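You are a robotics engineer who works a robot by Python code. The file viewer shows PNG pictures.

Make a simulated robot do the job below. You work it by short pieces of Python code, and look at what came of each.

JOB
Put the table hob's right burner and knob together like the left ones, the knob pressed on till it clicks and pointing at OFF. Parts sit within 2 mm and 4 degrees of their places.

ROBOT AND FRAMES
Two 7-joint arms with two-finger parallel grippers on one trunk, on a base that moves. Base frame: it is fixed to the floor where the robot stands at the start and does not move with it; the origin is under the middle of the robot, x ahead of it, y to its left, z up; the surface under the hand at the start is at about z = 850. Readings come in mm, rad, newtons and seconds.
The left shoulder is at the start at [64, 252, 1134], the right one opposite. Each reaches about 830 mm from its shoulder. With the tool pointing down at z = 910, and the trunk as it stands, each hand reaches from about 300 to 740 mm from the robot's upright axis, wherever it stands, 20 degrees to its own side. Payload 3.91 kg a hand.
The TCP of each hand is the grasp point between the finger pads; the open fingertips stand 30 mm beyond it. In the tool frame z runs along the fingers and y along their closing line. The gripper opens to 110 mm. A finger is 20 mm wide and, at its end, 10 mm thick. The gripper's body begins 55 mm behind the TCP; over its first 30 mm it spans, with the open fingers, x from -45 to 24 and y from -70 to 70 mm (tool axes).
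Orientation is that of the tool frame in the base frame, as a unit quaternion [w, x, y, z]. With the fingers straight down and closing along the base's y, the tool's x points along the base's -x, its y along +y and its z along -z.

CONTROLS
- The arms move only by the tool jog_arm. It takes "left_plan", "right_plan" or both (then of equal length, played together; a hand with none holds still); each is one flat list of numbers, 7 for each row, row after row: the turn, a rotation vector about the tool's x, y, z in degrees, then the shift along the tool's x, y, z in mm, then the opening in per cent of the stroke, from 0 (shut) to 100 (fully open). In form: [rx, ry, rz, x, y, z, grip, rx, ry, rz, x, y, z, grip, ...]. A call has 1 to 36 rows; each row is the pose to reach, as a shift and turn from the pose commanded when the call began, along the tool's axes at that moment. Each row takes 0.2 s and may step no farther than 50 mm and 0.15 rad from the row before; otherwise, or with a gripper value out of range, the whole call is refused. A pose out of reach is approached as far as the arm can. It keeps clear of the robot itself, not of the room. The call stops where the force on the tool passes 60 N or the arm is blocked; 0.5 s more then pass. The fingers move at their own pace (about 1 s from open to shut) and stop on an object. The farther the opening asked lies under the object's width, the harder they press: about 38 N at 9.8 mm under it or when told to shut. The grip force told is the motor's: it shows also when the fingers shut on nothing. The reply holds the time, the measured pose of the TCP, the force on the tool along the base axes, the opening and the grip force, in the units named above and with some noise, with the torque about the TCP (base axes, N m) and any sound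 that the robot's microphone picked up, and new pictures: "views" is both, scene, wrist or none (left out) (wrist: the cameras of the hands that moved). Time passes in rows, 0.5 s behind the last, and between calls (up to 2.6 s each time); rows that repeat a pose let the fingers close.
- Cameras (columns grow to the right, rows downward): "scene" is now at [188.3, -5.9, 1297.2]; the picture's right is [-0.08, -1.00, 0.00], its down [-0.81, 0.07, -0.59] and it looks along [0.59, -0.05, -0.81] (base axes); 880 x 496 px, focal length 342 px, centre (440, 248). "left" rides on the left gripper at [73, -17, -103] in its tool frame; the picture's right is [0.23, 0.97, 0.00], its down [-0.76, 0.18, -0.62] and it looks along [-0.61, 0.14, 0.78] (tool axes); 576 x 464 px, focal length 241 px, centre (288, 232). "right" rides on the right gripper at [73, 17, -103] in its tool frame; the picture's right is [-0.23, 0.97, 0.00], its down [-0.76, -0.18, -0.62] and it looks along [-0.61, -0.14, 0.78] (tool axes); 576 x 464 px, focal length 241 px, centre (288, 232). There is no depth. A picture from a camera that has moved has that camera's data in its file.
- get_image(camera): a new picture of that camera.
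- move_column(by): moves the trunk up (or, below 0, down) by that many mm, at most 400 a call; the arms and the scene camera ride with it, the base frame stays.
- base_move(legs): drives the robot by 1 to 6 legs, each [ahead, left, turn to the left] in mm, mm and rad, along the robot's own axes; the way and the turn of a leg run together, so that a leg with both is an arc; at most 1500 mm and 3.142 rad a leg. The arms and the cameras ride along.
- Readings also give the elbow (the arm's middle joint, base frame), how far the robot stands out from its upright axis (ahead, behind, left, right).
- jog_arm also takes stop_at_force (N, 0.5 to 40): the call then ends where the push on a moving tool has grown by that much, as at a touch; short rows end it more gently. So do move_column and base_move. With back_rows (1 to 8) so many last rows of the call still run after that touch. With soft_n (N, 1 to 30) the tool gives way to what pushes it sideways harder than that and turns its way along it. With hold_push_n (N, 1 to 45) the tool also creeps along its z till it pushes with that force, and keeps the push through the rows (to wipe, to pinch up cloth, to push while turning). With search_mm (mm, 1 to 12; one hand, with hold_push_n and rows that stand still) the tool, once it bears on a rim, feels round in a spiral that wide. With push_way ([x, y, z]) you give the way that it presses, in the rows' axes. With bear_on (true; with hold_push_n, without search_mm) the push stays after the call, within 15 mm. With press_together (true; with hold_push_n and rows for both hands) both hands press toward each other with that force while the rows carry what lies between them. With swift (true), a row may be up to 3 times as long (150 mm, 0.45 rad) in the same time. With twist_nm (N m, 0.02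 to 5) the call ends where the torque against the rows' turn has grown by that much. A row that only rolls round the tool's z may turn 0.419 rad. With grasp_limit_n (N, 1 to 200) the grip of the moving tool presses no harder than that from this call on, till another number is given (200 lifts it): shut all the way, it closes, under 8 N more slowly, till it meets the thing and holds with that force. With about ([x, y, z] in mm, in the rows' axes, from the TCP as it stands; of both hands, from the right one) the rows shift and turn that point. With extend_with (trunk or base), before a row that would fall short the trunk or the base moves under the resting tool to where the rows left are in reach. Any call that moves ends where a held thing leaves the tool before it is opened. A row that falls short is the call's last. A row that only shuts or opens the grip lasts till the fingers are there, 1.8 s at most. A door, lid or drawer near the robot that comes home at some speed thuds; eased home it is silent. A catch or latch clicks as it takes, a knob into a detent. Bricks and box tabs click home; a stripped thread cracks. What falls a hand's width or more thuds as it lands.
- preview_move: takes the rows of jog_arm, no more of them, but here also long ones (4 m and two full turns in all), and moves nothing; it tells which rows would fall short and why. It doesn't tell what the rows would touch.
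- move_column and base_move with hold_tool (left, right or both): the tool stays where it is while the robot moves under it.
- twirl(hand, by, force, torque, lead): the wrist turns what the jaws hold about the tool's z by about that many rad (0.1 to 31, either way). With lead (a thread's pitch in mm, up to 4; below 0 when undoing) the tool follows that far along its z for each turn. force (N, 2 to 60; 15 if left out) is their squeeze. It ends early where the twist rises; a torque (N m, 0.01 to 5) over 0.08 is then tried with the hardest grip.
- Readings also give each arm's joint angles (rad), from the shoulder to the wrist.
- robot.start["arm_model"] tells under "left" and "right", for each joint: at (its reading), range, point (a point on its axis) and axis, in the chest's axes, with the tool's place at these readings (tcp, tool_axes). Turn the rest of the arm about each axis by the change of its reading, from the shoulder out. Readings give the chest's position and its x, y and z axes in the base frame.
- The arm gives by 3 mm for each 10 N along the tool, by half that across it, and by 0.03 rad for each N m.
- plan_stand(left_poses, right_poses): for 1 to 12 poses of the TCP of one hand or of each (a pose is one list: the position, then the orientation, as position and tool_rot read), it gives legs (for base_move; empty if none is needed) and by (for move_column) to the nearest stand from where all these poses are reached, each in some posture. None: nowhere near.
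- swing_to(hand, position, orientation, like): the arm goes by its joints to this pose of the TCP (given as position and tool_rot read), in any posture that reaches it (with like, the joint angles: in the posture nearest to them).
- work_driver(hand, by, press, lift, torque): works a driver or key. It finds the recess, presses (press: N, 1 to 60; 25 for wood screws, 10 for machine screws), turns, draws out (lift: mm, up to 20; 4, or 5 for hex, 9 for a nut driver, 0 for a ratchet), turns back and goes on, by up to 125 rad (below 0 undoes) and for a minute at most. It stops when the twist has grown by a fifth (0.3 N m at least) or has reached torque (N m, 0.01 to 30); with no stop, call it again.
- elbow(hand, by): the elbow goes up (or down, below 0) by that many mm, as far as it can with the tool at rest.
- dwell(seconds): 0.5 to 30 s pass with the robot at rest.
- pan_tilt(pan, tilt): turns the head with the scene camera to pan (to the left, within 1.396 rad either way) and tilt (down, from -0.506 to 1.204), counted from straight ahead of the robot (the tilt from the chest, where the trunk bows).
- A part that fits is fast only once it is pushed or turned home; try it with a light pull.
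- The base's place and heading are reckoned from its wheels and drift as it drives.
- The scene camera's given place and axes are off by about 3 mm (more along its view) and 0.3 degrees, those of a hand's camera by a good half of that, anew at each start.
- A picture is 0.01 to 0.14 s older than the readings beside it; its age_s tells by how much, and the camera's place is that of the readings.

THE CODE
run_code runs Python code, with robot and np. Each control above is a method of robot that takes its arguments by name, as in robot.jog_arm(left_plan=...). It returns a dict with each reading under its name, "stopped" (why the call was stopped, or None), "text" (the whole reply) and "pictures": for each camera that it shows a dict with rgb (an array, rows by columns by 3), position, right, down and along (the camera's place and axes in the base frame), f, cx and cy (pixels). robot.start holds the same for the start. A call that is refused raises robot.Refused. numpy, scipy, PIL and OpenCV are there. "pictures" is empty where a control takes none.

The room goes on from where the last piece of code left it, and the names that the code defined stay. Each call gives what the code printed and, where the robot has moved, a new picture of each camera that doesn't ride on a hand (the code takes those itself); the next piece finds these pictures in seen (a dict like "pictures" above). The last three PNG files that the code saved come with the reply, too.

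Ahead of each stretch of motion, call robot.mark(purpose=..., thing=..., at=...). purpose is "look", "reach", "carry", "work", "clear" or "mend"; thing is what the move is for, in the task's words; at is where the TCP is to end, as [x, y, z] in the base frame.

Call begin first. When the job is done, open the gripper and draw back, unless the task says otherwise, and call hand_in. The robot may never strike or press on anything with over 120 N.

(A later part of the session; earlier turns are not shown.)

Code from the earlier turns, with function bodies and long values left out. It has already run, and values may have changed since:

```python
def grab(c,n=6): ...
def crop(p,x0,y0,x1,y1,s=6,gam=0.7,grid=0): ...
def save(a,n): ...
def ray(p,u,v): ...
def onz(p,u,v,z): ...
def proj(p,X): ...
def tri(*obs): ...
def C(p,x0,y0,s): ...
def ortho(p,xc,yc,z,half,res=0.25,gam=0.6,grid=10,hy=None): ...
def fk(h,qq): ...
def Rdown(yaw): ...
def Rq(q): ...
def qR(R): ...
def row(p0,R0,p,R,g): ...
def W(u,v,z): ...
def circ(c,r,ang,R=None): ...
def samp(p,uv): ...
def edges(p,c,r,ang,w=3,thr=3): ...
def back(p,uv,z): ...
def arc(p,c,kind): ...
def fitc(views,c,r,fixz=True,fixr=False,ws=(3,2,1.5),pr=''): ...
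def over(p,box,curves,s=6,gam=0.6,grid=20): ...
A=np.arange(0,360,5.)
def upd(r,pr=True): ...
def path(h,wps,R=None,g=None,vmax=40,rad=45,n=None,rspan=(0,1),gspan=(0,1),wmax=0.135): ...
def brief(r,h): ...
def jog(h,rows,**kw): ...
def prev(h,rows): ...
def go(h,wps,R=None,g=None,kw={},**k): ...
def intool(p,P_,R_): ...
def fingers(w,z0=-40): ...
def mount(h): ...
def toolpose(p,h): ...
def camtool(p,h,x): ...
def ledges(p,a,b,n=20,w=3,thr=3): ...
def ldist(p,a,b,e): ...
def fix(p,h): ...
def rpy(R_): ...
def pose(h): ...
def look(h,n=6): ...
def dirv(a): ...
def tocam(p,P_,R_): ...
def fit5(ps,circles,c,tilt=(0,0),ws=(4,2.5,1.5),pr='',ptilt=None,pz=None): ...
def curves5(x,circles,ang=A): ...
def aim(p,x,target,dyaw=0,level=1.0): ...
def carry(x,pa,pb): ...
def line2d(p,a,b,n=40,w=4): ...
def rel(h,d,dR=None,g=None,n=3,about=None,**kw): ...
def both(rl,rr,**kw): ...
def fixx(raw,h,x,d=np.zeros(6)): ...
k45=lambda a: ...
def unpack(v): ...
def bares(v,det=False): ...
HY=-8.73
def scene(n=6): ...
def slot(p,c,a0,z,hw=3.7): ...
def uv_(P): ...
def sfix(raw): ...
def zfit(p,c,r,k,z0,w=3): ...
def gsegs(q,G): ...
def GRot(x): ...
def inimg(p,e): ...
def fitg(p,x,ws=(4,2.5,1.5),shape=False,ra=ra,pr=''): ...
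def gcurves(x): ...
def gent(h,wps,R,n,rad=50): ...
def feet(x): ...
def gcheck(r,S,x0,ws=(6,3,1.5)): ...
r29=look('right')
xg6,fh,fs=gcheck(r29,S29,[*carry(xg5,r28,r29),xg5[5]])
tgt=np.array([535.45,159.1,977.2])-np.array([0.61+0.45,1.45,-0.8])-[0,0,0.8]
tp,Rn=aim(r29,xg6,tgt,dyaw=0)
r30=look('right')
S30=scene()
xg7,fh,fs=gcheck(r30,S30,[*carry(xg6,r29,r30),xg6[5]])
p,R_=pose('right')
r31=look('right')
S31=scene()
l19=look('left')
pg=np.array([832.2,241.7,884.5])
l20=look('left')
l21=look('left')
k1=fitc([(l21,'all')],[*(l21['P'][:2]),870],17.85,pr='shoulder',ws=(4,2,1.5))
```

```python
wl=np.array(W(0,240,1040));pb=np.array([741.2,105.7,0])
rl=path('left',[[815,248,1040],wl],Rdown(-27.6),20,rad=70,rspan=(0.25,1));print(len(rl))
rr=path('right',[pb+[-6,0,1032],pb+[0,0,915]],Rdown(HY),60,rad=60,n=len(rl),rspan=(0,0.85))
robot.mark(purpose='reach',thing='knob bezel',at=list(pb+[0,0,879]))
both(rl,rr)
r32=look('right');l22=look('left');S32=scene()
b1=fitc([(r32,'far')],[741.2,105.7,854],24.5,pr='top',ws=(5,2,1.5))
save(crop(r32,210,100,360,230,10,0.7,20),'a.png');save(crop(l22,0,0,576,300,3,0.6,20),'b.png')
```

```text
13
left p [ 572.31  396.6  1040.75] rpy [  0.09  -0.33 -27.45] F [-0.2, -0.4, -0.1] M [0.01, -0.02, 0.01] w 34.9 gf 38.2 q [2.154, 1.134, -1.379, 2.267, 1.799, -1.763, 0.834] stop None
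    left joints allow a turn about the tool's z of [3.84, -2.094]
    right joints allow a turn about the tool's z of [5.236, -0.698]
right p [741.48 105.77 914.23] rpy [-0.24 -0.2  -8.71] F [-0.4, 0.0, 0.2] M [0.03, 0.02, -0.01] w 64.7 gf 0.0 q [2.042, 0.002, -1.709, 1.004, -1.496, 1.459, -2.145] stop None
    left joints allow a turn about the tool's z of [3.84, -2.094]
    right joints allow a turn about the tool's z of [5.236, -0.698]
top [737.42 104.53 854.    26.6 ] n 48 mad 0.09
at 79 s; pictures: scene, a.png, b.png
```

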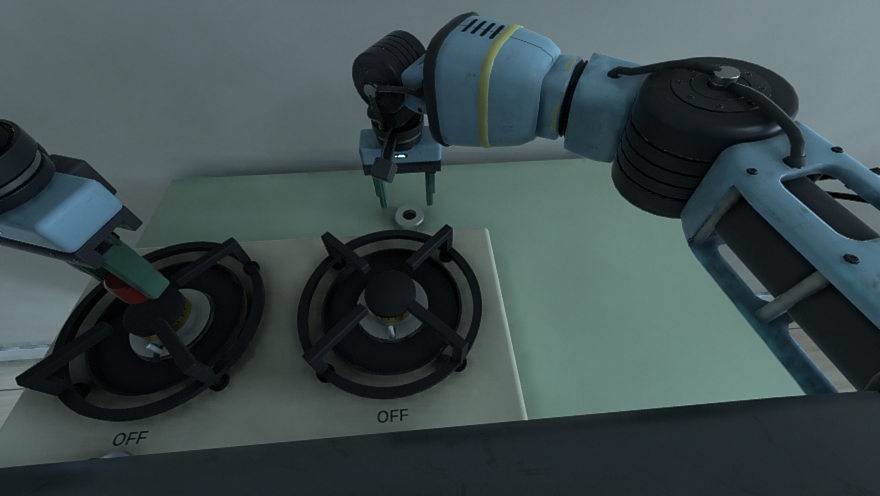

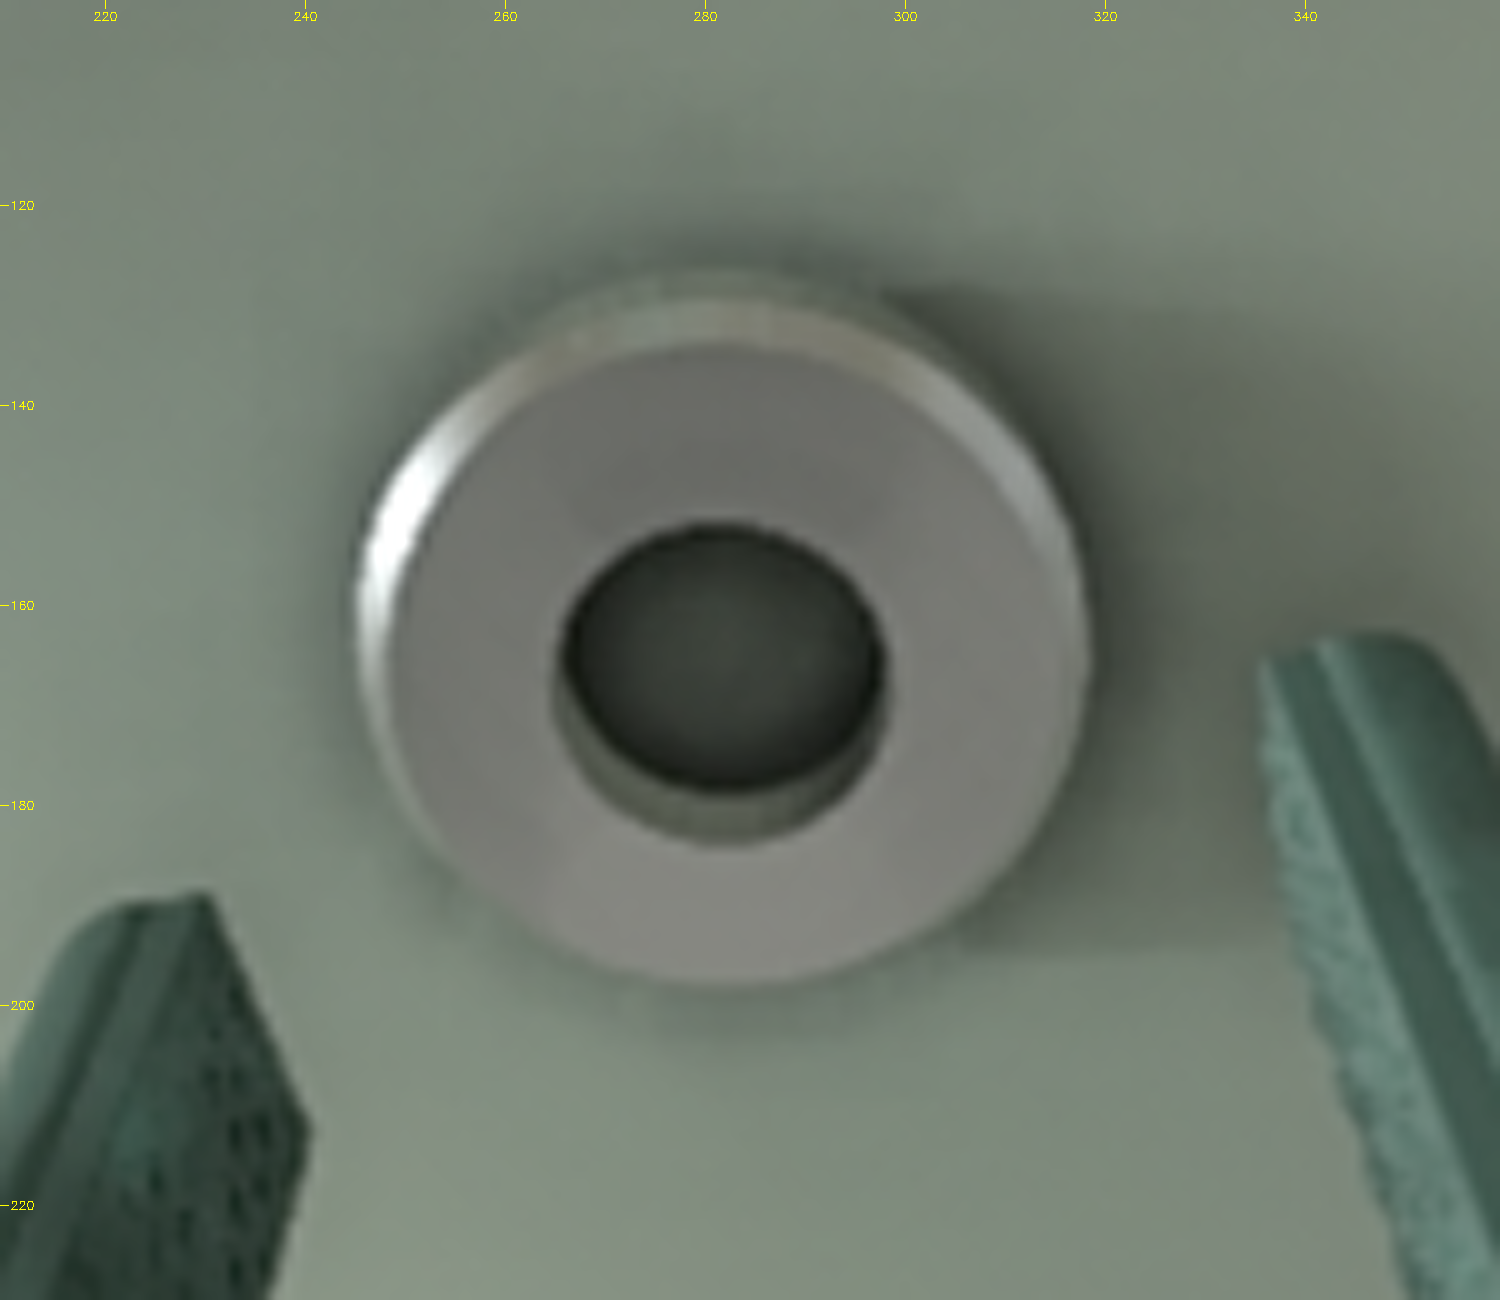

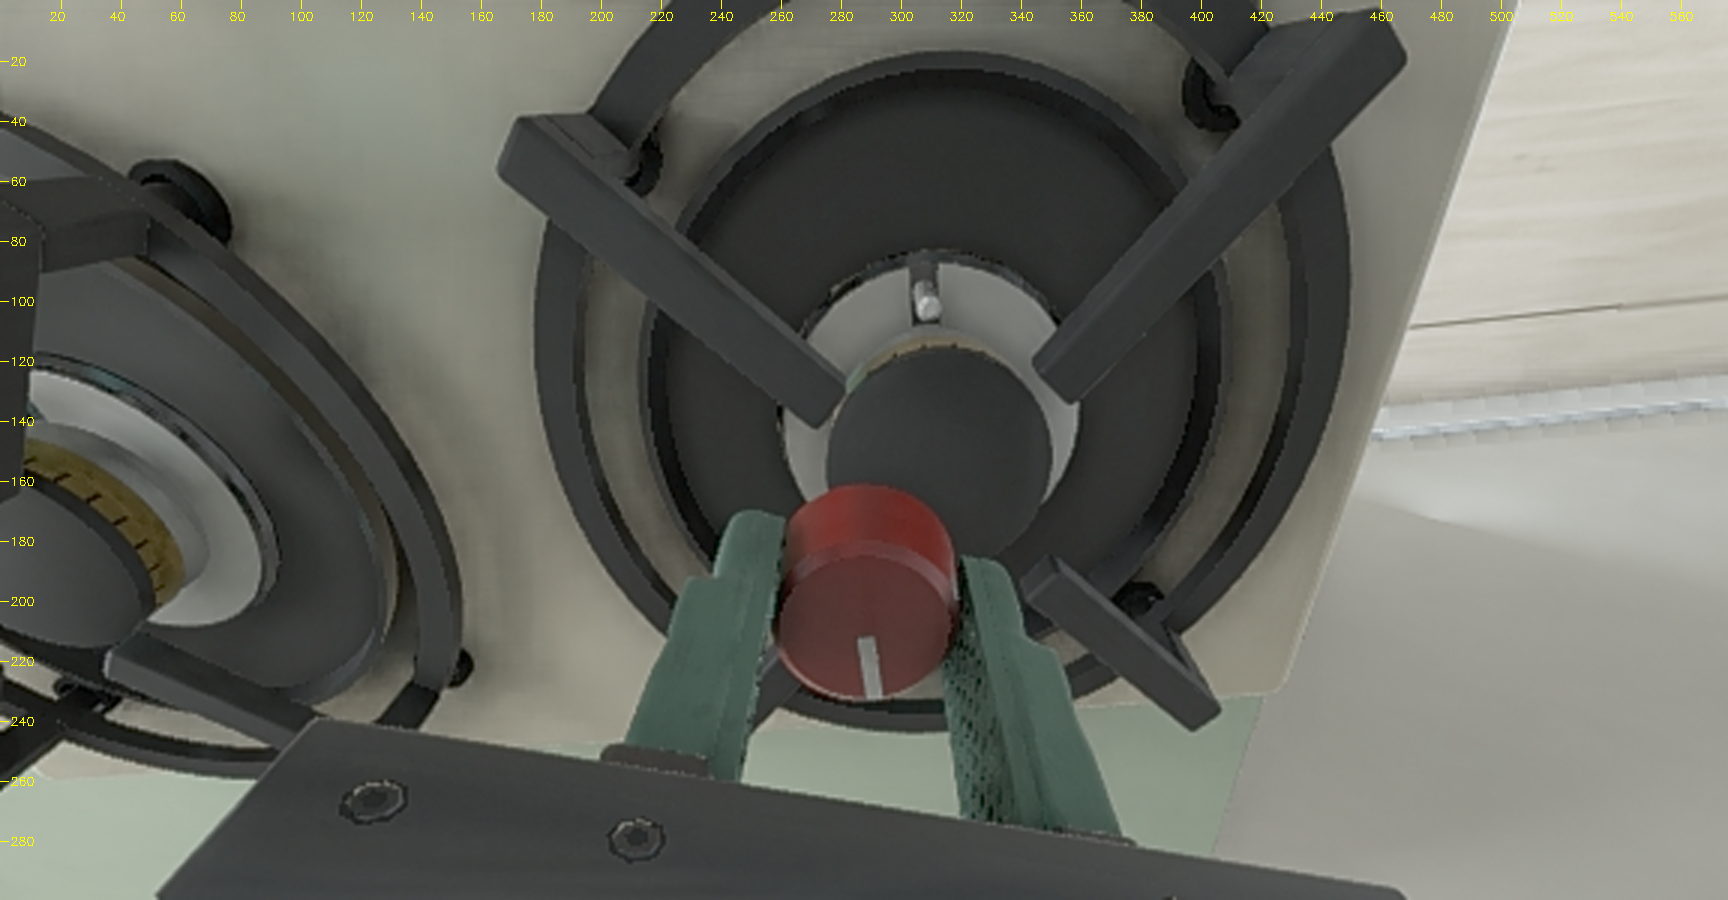

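```python
h1=fitc([(r32,'near')],[740,104.5,855],12.2,pr='hole near',ws=(4,2,1.5))
h2=fitc([(r32,'all')],h1[:3],h1[3],pr='hole',ws=(1.5,1.2));print(zfit(r32,h2,h2[3],'far',847))
pg=np.array([*h2[:2],878.6])
go('right',[pg+[0,0,7]],Rdown(HY),60,n=3)
go('right',[pg],Rdown(HY),60,n=2,kw=dict(stop_at_force=4))
r33=look('right');h1=fitc([(r33,'near')],[*r33['P'][:2],855],12.2,pr='hole near',ws=(4,2,1.5));print(h1[:3]-r33['P'])
if np.linalg.norm(h1[:2]-r33['P'][:2])<3:
    jog('right',[[0,0,0,0,0,0,36]]*2)
r34=look('right');h1=fitc([(r34,'near')],[*r34['P'][:2],855],12.2,pr='hole near',ws=(4,2,1.5))
h2=fitc([(r34,'all')],h1[:3],h1[3],pr='hole',ws=(1.5,1.2));print(zfit(r34,h2,h2[3],'far',847),h2[:3]-r34['P'])
save(crop(r34,210,120,360,250,10,0.7,20),'a.png')
```

```text
hole near [738.85 103.83 855.    12.07] n 51 mad 0.07
hole [739.06 103.67 855.    12.25] n 90 mad 0.07
846.8281025016842
right p [739.77 105.26 885.6 ] rpy [ 0.07  0.22 -8.59] F [0.0, -0.6, 0.4] M [-0.03, 0.01, 0.0] w 64.7 gf 0.1 q [1.997, 0.005, -1.726, 1.002, -1.517, 1.419, -2.149] stop None
    right joints allow a turn about the tool's z of [5.061, -0.698]
right p [737.76 103.84 880.49] rpy [ 0.09  0.06 -8.78] F [1.0, 1.4, 1.9] M [-0.04, -0.03, 0.01] w 64.7 gf 0.0 q [1.988, 0.01, -1.731, 1.011, -1.524, 1.408, -2.145] stop None
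    right joints allow a turn about the tool's z of [5.061, -0.873]
hole near [738.73 104.66 855.    12.11] n 51 mad 0.06
[  0.96   0.82 -25.49]
right p [737.57 103.44 880.55] rpy [-0.02  0.04 -8.77] F [0.0, 0.0, 2.7] M [-0.07, 0.03, 0.03] w 50.6 gf 38.3 q [1.988, 0.01, -1.731, 1.009, -1.525, 1.41, -2.145] stop None
    left_mean force [0.12, 0.18, -0.19]
    right_mean force [-0.25, 0.17, 2.24]
    right joints allow a turn about the tool's z of [5.061, -0.873]
hole near [738.42 102.74 855.    12.12] n 51 mad 0.05
hole [738.67 102.58 855.    12.36] n 89 mad 0.06
846.67571831566 [  1.1   -0.87 -25.55]
at 82 s; pictures: scene, a.png
```

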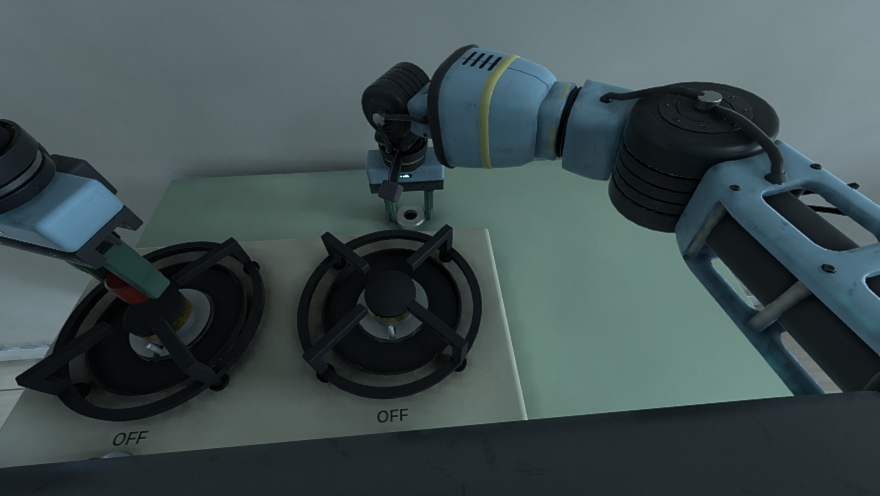

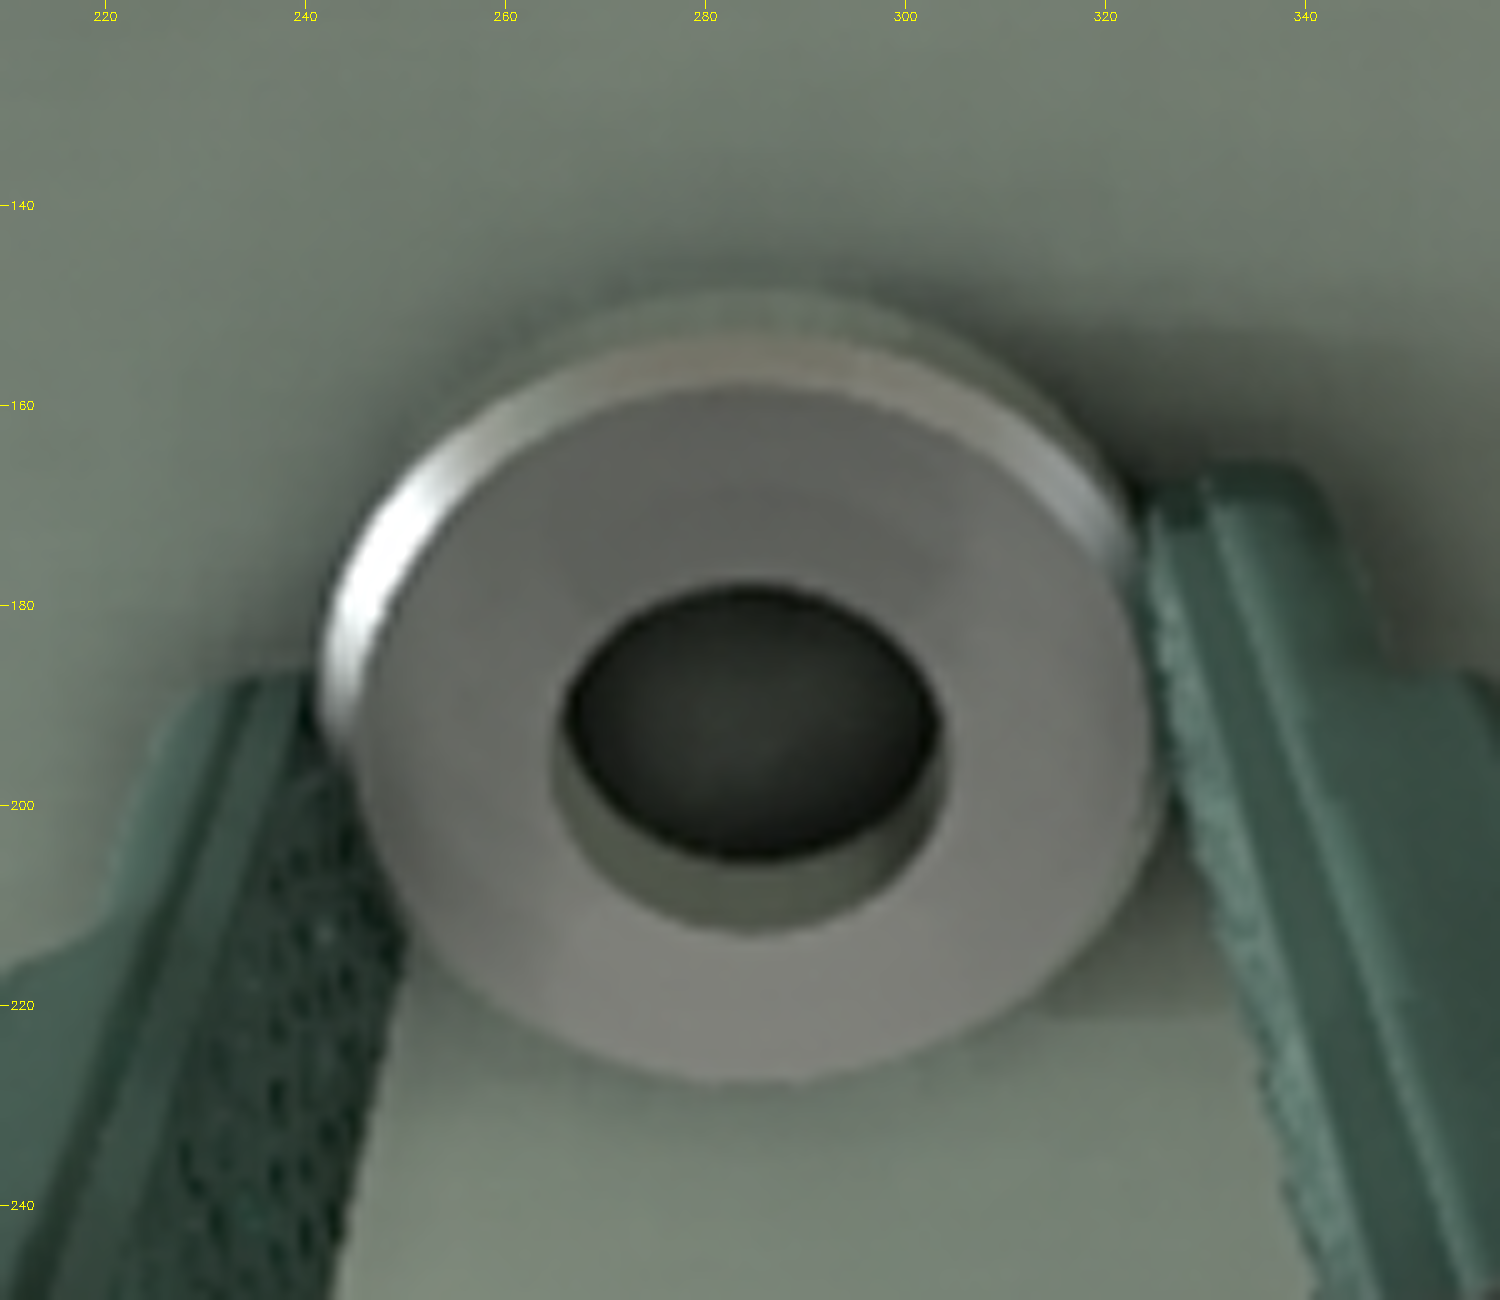

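```python
zt=r34['P'][2]-22
h2=fitc([(r34,'all')],[*(h2[:2]-[1.9,-0.8]),zt],12,pr='hole',ws=(2,1.2));xbz=np.array([*h2[:2],zt-8,0,0]);print(r34['R'].inv().apply(xbz[:3]-r34['P']))
robot.mark(purpose='carry',thing='knob bezel',at=W(-158,0,950))
go('right',[r34['P']+[0,0,150],W(-18,0,1030)],Rdown(HY),36,rad=55,vmax=38)
r=upd(robot.base_move(legs=[[-140,0,0]]),False);brief(r,'right');brief(r,'left');print(r['robot x, y, heading'])
r35=look('right',8);l23=look('left',8);S35=scene(8)
save(crop(r35,0,0,576,300,3,0.6,20),'a.png');save(crop(l23,0,0,576,300,3,0.6,20),'b.png')
```

```text
hole [736.76 103.39 858.55  12.02] n 89 mad 0.06
[ 0.77 -0.16 30.  ]
right p [ 515.53  161.12 1029.21] rpy [ 0.04  0.06 -8.63] F [0.0, 0.3, -0.3] M [-0.03, 0.01, 0.04] w 50.6 gf 37.7 q [2.292, 0.145, -1.56, 1.908, -1.318, 1.532, -1.384] stop None
    right joints allow a turn about the tool's z of [4.538, -1.571]
right p [ 384.01  183.72 1029.16] rpy [ 0.13  0.   -8.51] F [-0.1, 0.8, -0.5] M [0.04, 0.0, 0.02] w 50.6 gf 37.9 q [2.29, 0.145, -1.56, 1.906, -1.318, 1.532, -1.386] stop None
left p [ 437.78  417.44 1040.17] rpy [  0.05  -0.44 -27.38] F [0.6, -0.1, -0.4] M [0.01, 0.0, -0.01] w 34.9 gf 38.1 q [2.154, 1.133, -1.379, 2.265, 1.799, -1.763, 0.834] stop None
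[26.2, 205.5, -0.146]
at 86 s; pictures: scene, a.png, b.png
```

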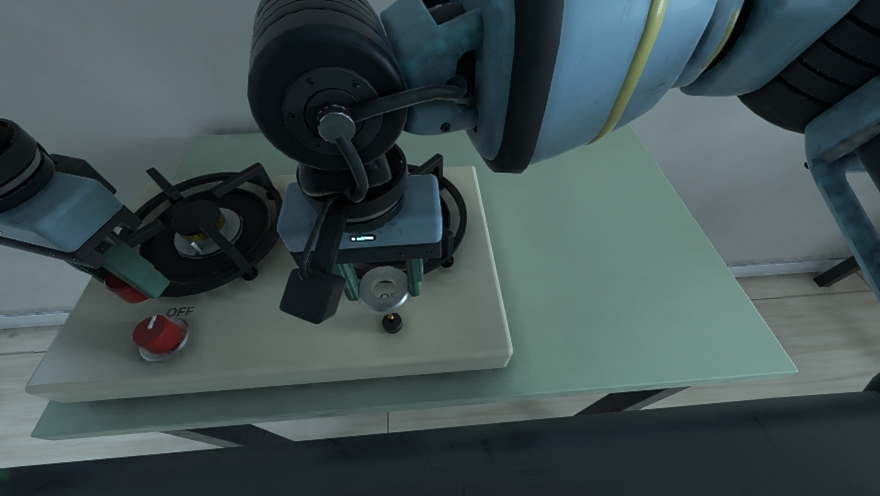

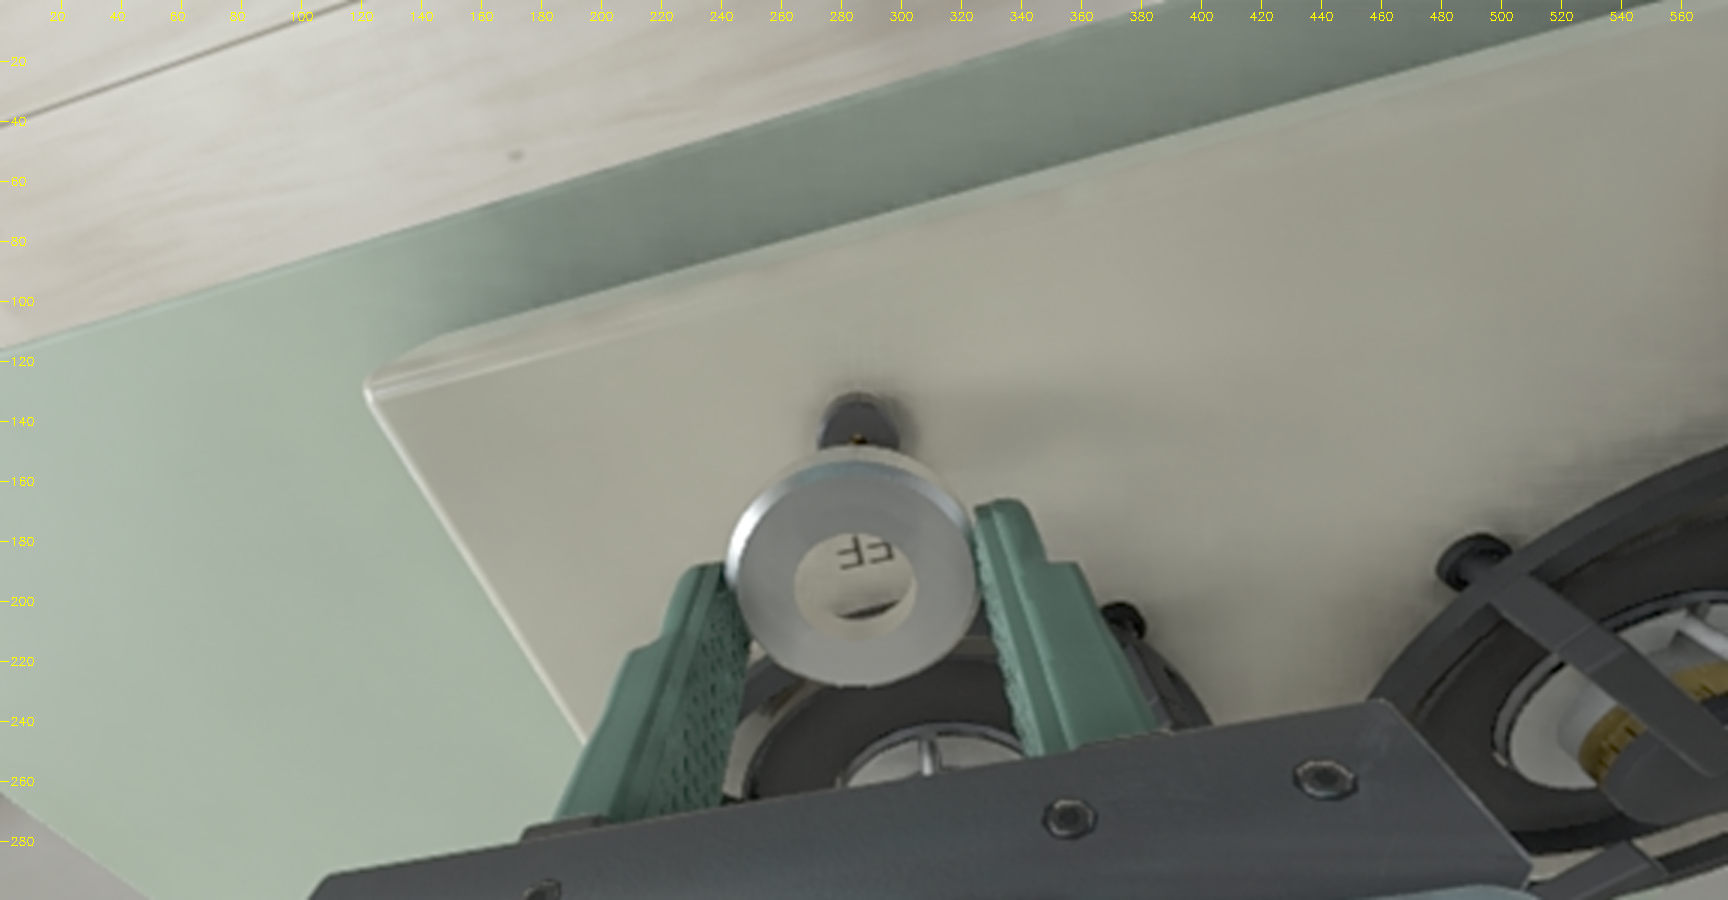

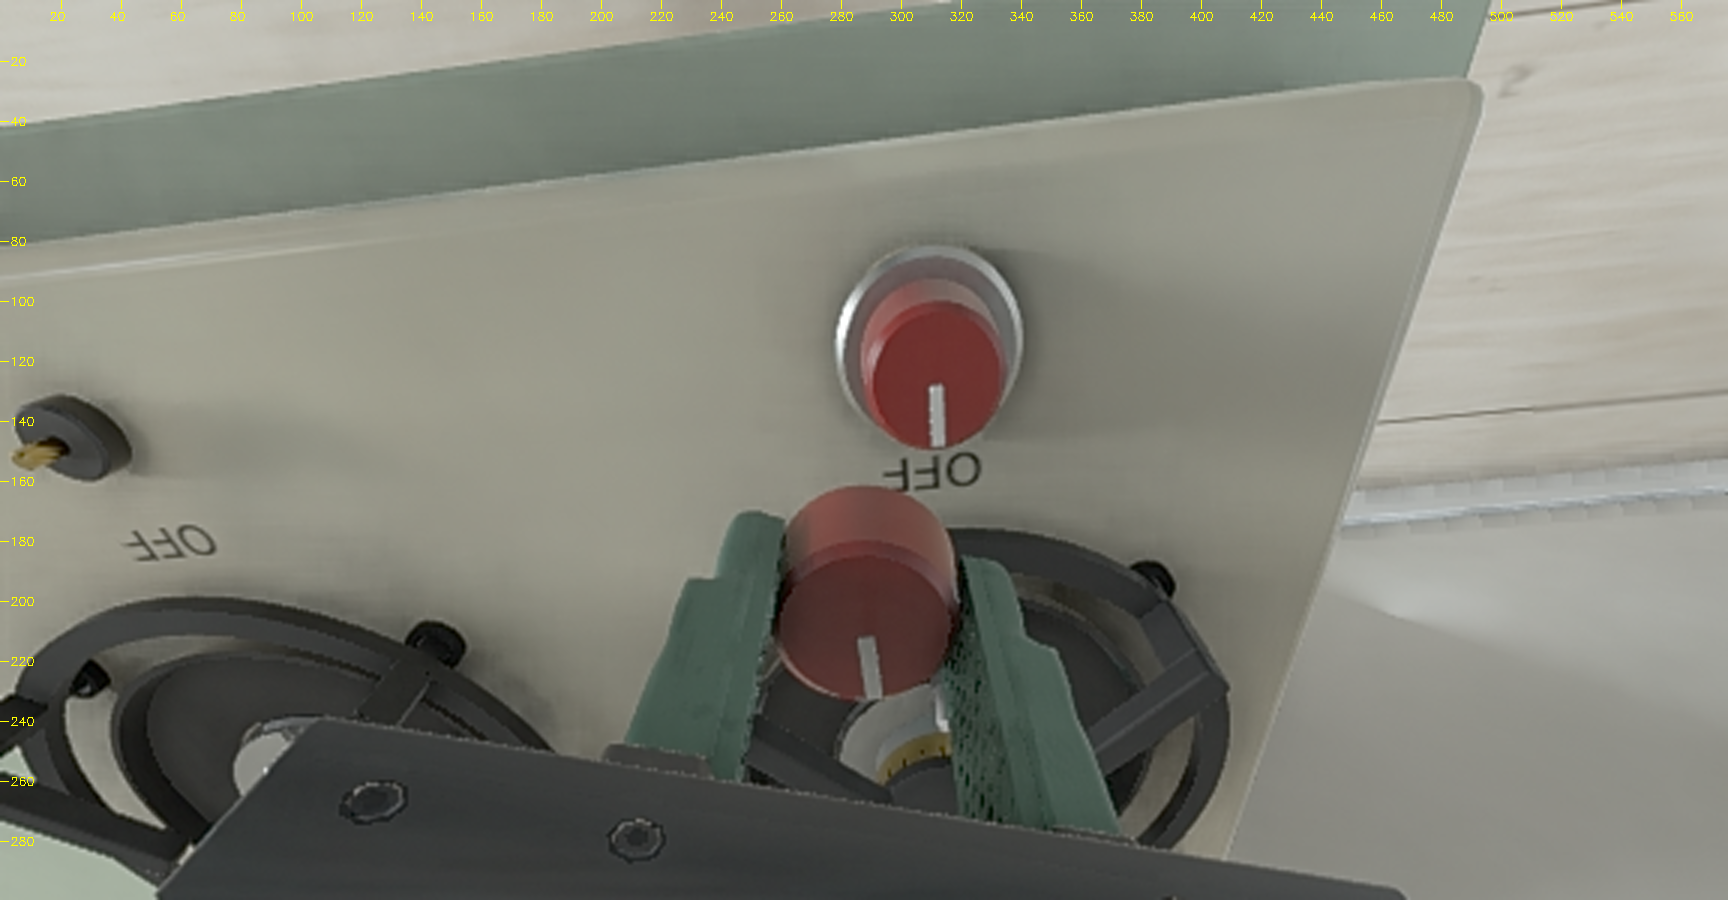

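```python
sp=tri((S35,392,316.5),(l23,8,152));print(sp)
c0=sp[0][:2]
bb=fitc([(r35,'near'),(l23,'near'),(S35,'near')],[*c0,918],11.7,fixz=False,pr='boss foot',ws=(4,2,1.5))
bt=fitc([(l23,'far'),(S35,'far')],[*bb[:2],925],11.5,fixz=False,pr='boss top',ws=(3,2,1.5))
kt=tri((l23,312.2,128.3),(S35,149.5,329.5));print(kt)
lk=fitc([(l23,'far'),(S35,'far')],kt[0]-[2,0,1.5],17.4,fixz=False,pr='left knob',ws=(4,2,1.5))
lb=fitc([(l23,'near'),(S35,'near')],[*lk[:2],920],25.5,fixz=False,pr='left bezel',ws=(4,2,1.5))
save(np.hstack([crop(l23,0,122,50,167,16,0.6),crop(S35,367,300,417,345,16,0.6)]),'a.png')
save(np.hstack([crop(l23,270,70,350,170,9,0.6),crop(S35,120,290,210,390,9,0.6)]),'b.png')
```

```text
(array([380.73, 182.69, 938.83]), [array([-0.1,  1. ]), array([0.3, 1.3])])
boss foot [380.86 183.71 918.2   11.41] n 133 mad 0.13
boss top [380.69 183.97 927.51  11.52] n 97 mad 0.13
(array([420.27, 440.23, 953.09]), [array([ 0.1, -0.5]), array([ 0.1, -0.3])])
left knob [420.06 440.09 952.14  17.26] n 96 mad 0.14
left bezel [420.73 441.9  915.04  24.79] n 71 mad 0.22
at 86 s; pictures: a.png, b.png
```

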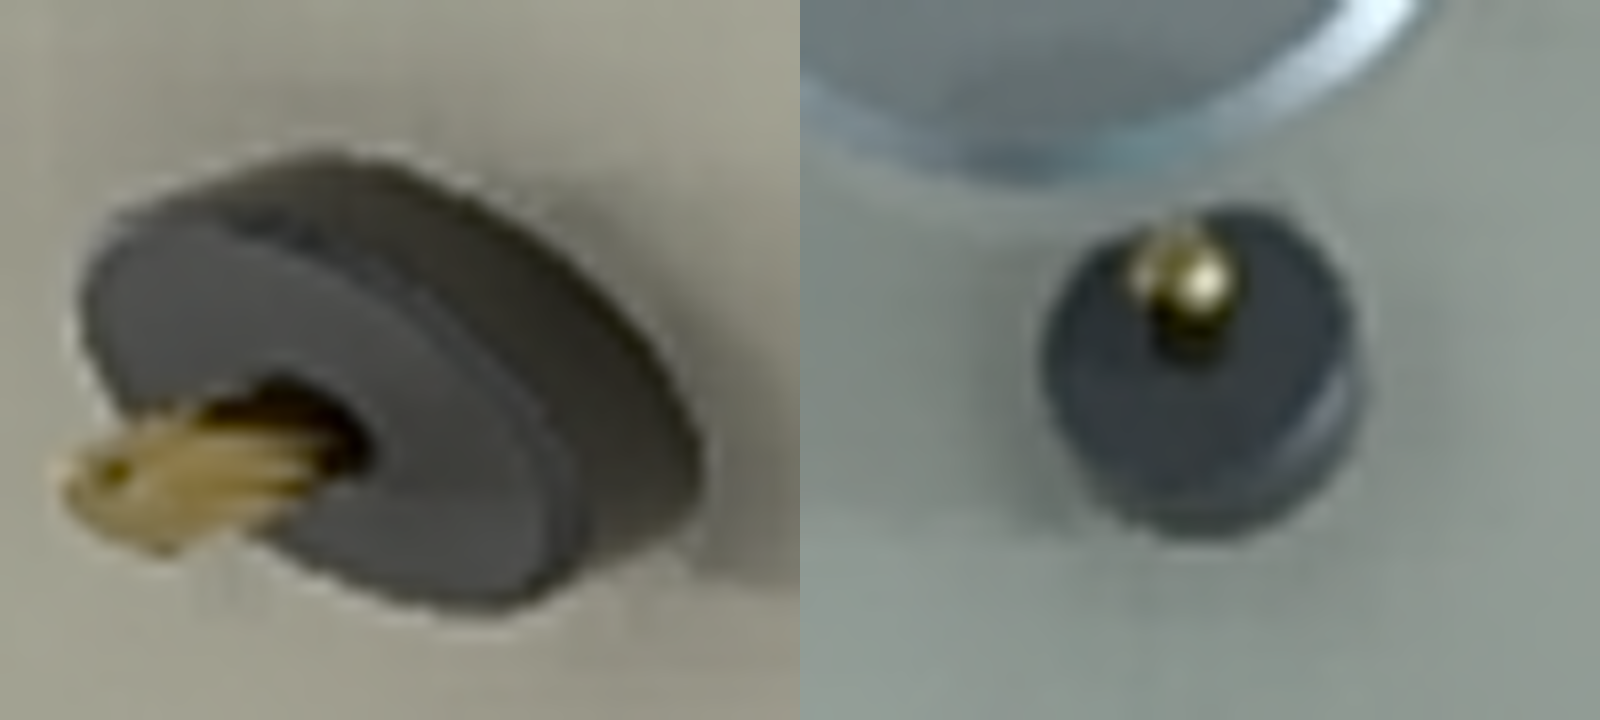

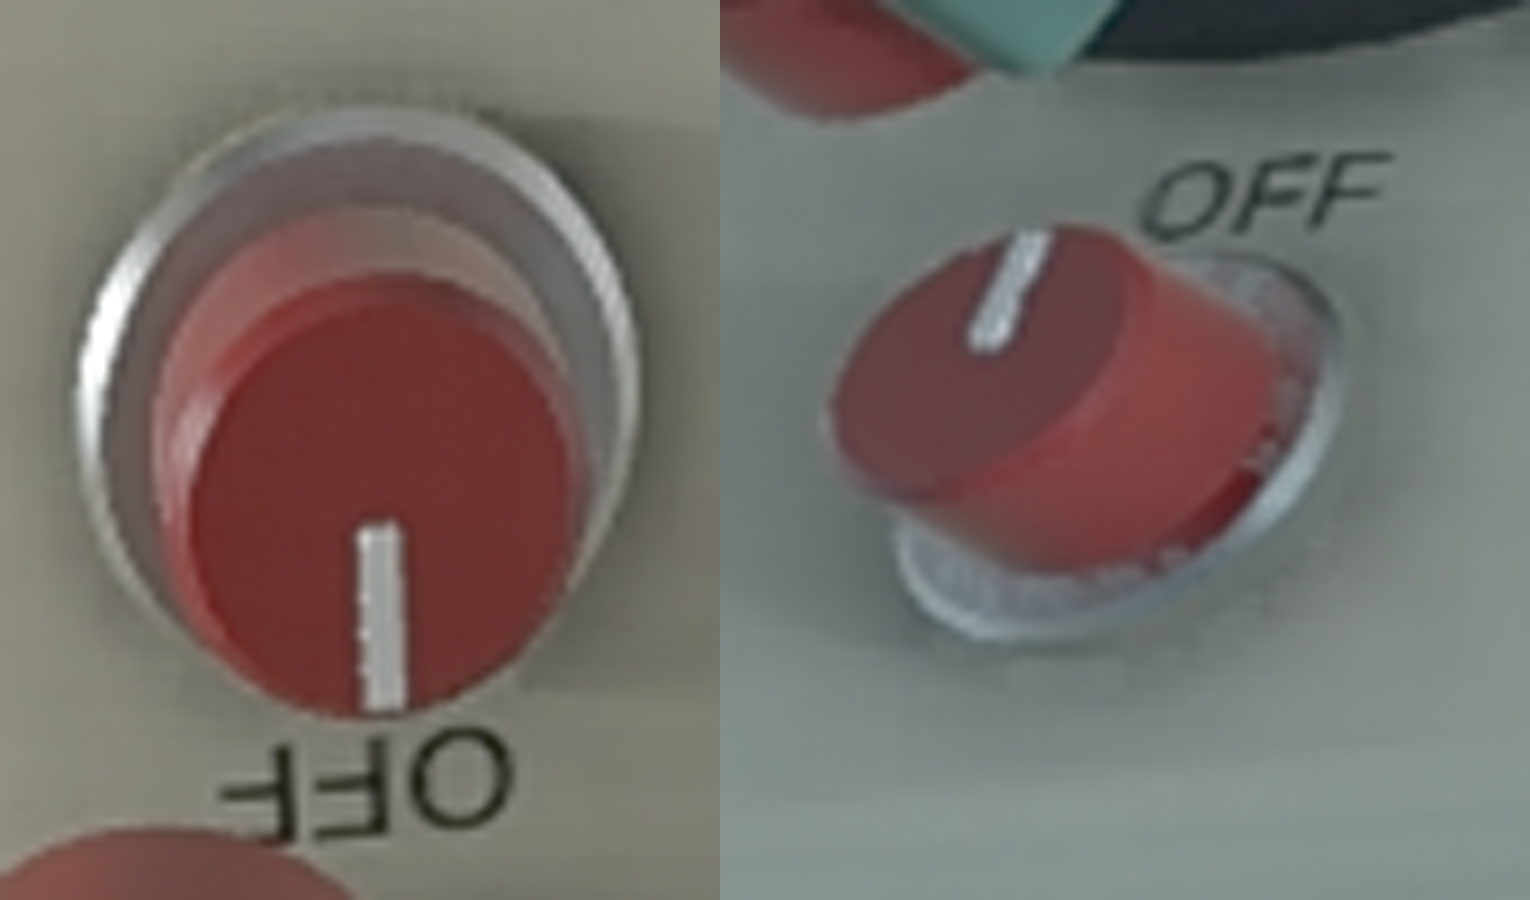

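```python
SP=np.array([380.8,183.85])
b_=fitc([(r35,'near')],[*SP,919.5],11.45,fixr=True,pr='boss in right view')
x0=carry(xbz,r34,r35);print(x0)
tp,Rn=aim(r35,x0,[*(b_[:2]+SP)/2,931.5])
go('right',[tp],Rn,36,vmax=25)
r36=look('right');l24=look('left');S36=scene()
x0=carry(xbz,r34,r36);print('carried',x0)
def bez(p,c,n):
    h=fitc([(p,'all')],c,12.02,fixr=True,ws=(2.5,1.5,1.2),pr=n+' hole');return h
for n,p in(('r',r36),('l',l24),('S',S36)): bez(p,x0[:3]+[0,0,8],n)
print('left cam moved',l24['position']-l23['position'],'scene',S36['position']-S35['position'])
fitc([(l24,'far')],lk[:3],lk[3],fixr=True,pr='left knob now');fitc([(l23,'far')],lk[:3],lk[3],fixr=True,pr='left knob before')
fitc([(r36,'far')],[*SP,927.5],11.5,fixr=True,pr='boss far r',ws=(2.5,1.5))
cv=[circ(x0[:3]+[0,0,8],12.02,A[::2]),circ([*SP,927.5],11.5,A[::2])]
save(over(r36,(225,135,345,240),cv,10,0.6),'a.png')
save(np.hstack([over(l24,(0,110,80,190),cv,10,0.6),over(S36,(352,280,432,360),cv,10,0.6)]),'b.png')
```

```text
boss in right view [381.75 184.83 919.5   11.45] n 41 mad 0.11
[383.23 183.75 999.16   0.15  -0.06]
right p [381.69 185.64 959.88] rpy [ 0.03  0.08 -8.61] F [0.7, 0.0, -0.4] M [0.01, 0.01, 0.0] w 50.6 gf 38.8 q [2.182, 0.131, -1.665, 1.939, -1.461, 1.449, -1.351] stop None
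    right joints allow a turn about the tool's z of [4.538, -1.571]
carried [380.86 185.62 929.88   0.06   0.03]
r hole [380.8  185.73 937.88  12.02] n 90 mad 0.13
l hole [381.87 185.47 937.88  12.02] n 22 mad 0.15
S hole [381.31 185.03 937.88  12.02] n 90 mad 0.13
left cam moved [ 2.  -0.4 -0.2] scene [ 0.7  0.  -0.1]
left knob now [420.75 439.79 952.14  17.26] n 43 mad 0.09
left knob before [420.07 440.12 952.14  17.26] n 48 mad 0.09
boss far r [380.55 184.95 927.5   11.5 ] n 40 mad 0.13
at 88 s; pictures: scene, a.png, b.png
```

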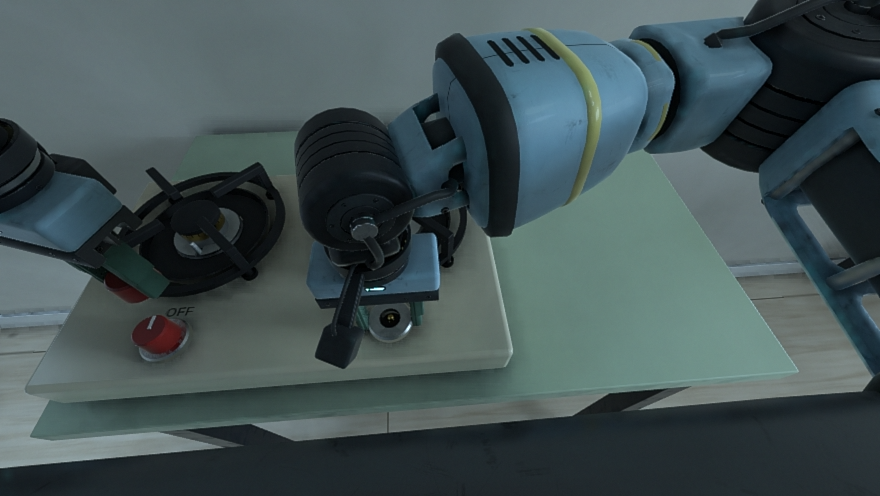

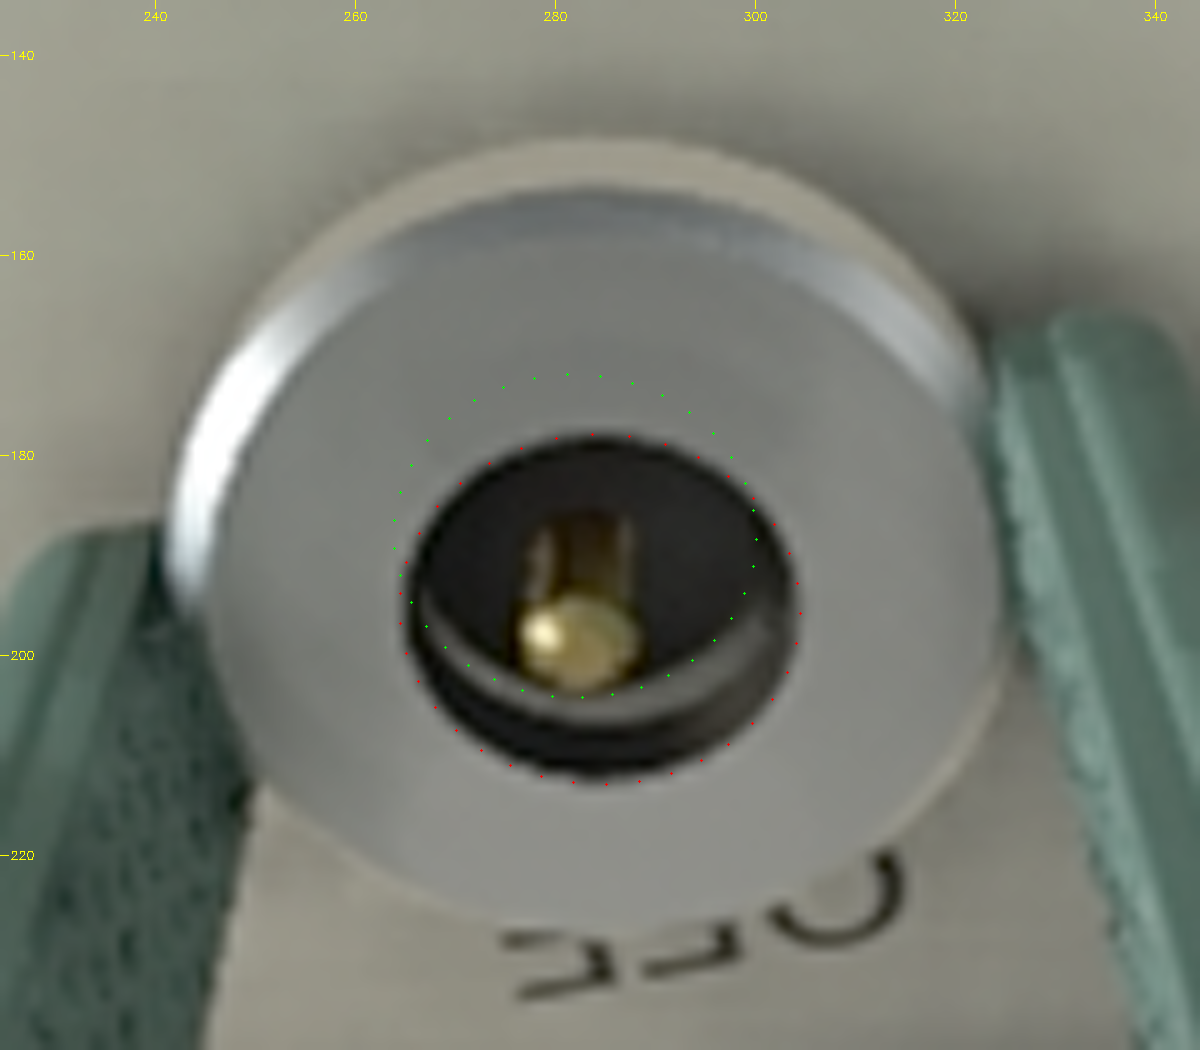

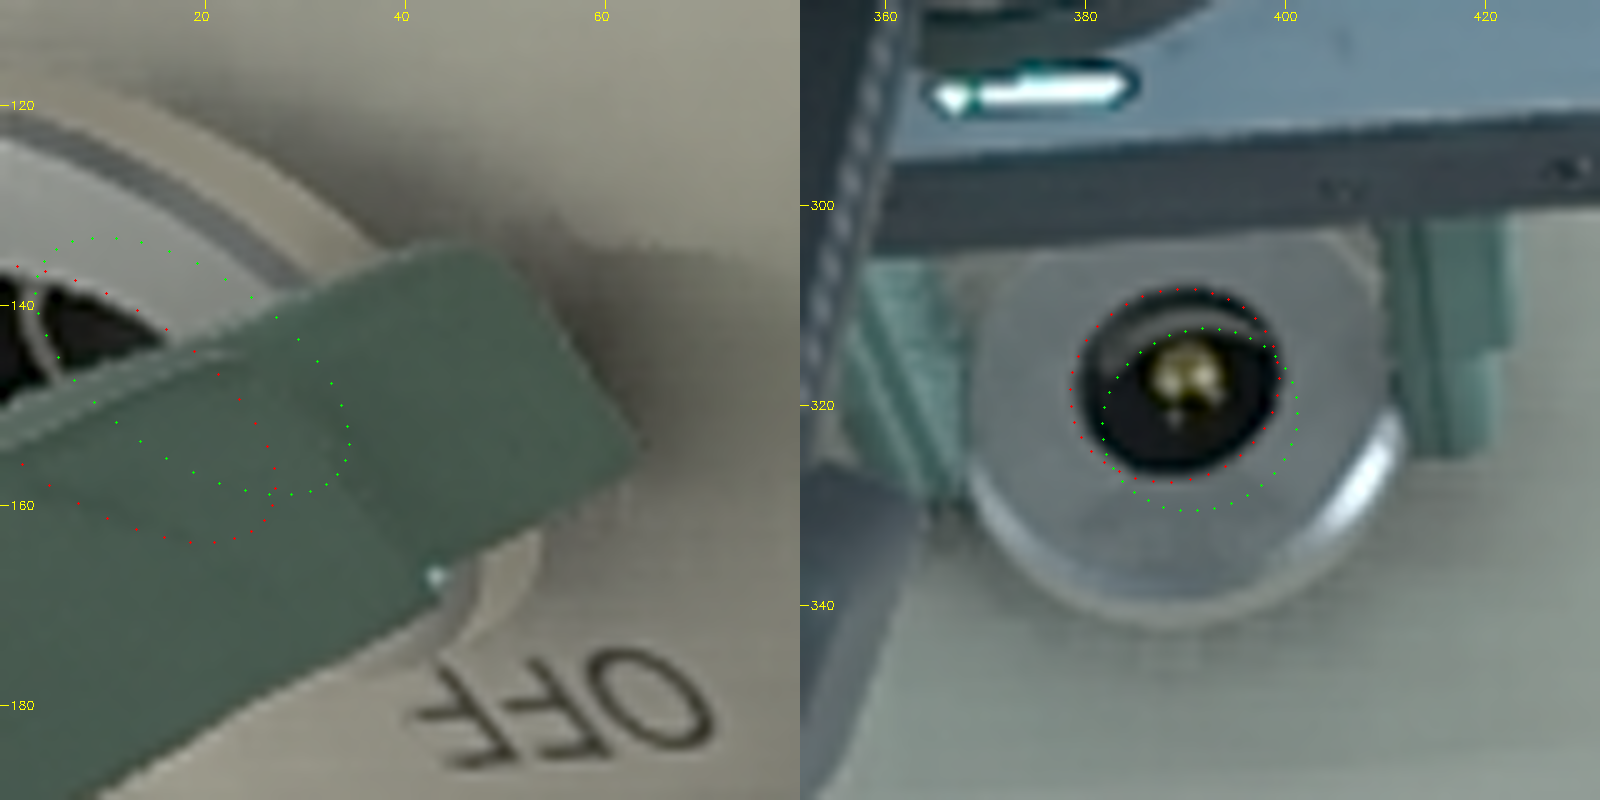

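```python
p,R_=pose('right');d=np.array([-0.35,-0.9,0])
go('right',[p+d+[0,0,-1.2],p+d+[0,0,-15]],R_,36,n=7,rad=1,kw=dict(stop_at_force=7))
r37=look('right');S37=scene()
x0=carry(xbz,r34,r37);print('carried',x0);bez(r37,x0[:3]+[0,0,8],'r')
save(crop(r37,225,135,345,240,10,0.6),'a.png')
```

```text
right p [381.27 183.42 950.23] rpy [ 0.01  0.13 -8.68] F [-0.4, 0.3, 0.3] M [-0.02, 0.01, -0.01] w 50.6 gf 37.5 q [2.166, 0.134, -1.681, 1.944, -1.484, 1.438, -1.347] stop stopped in row 7 (right hand): the force on the tool changed by as much as was asked; the commanded pose now lies on the row's line, as far along as the tool got
    right joints allow a turn about the tool's z of [4.363, -1.571]
    stopped in row 7 (right hand) the force on the tool changed by as much as was asked; the commanded pose now lies on the row's line, as far along as the tool got
carried [380.42 183.39 920.24   0.04   0.08]
r hole [380.36 183.41 928.24  12.02] n 90 mad 0.06
at 90 s; pictures: scene, a.png
```

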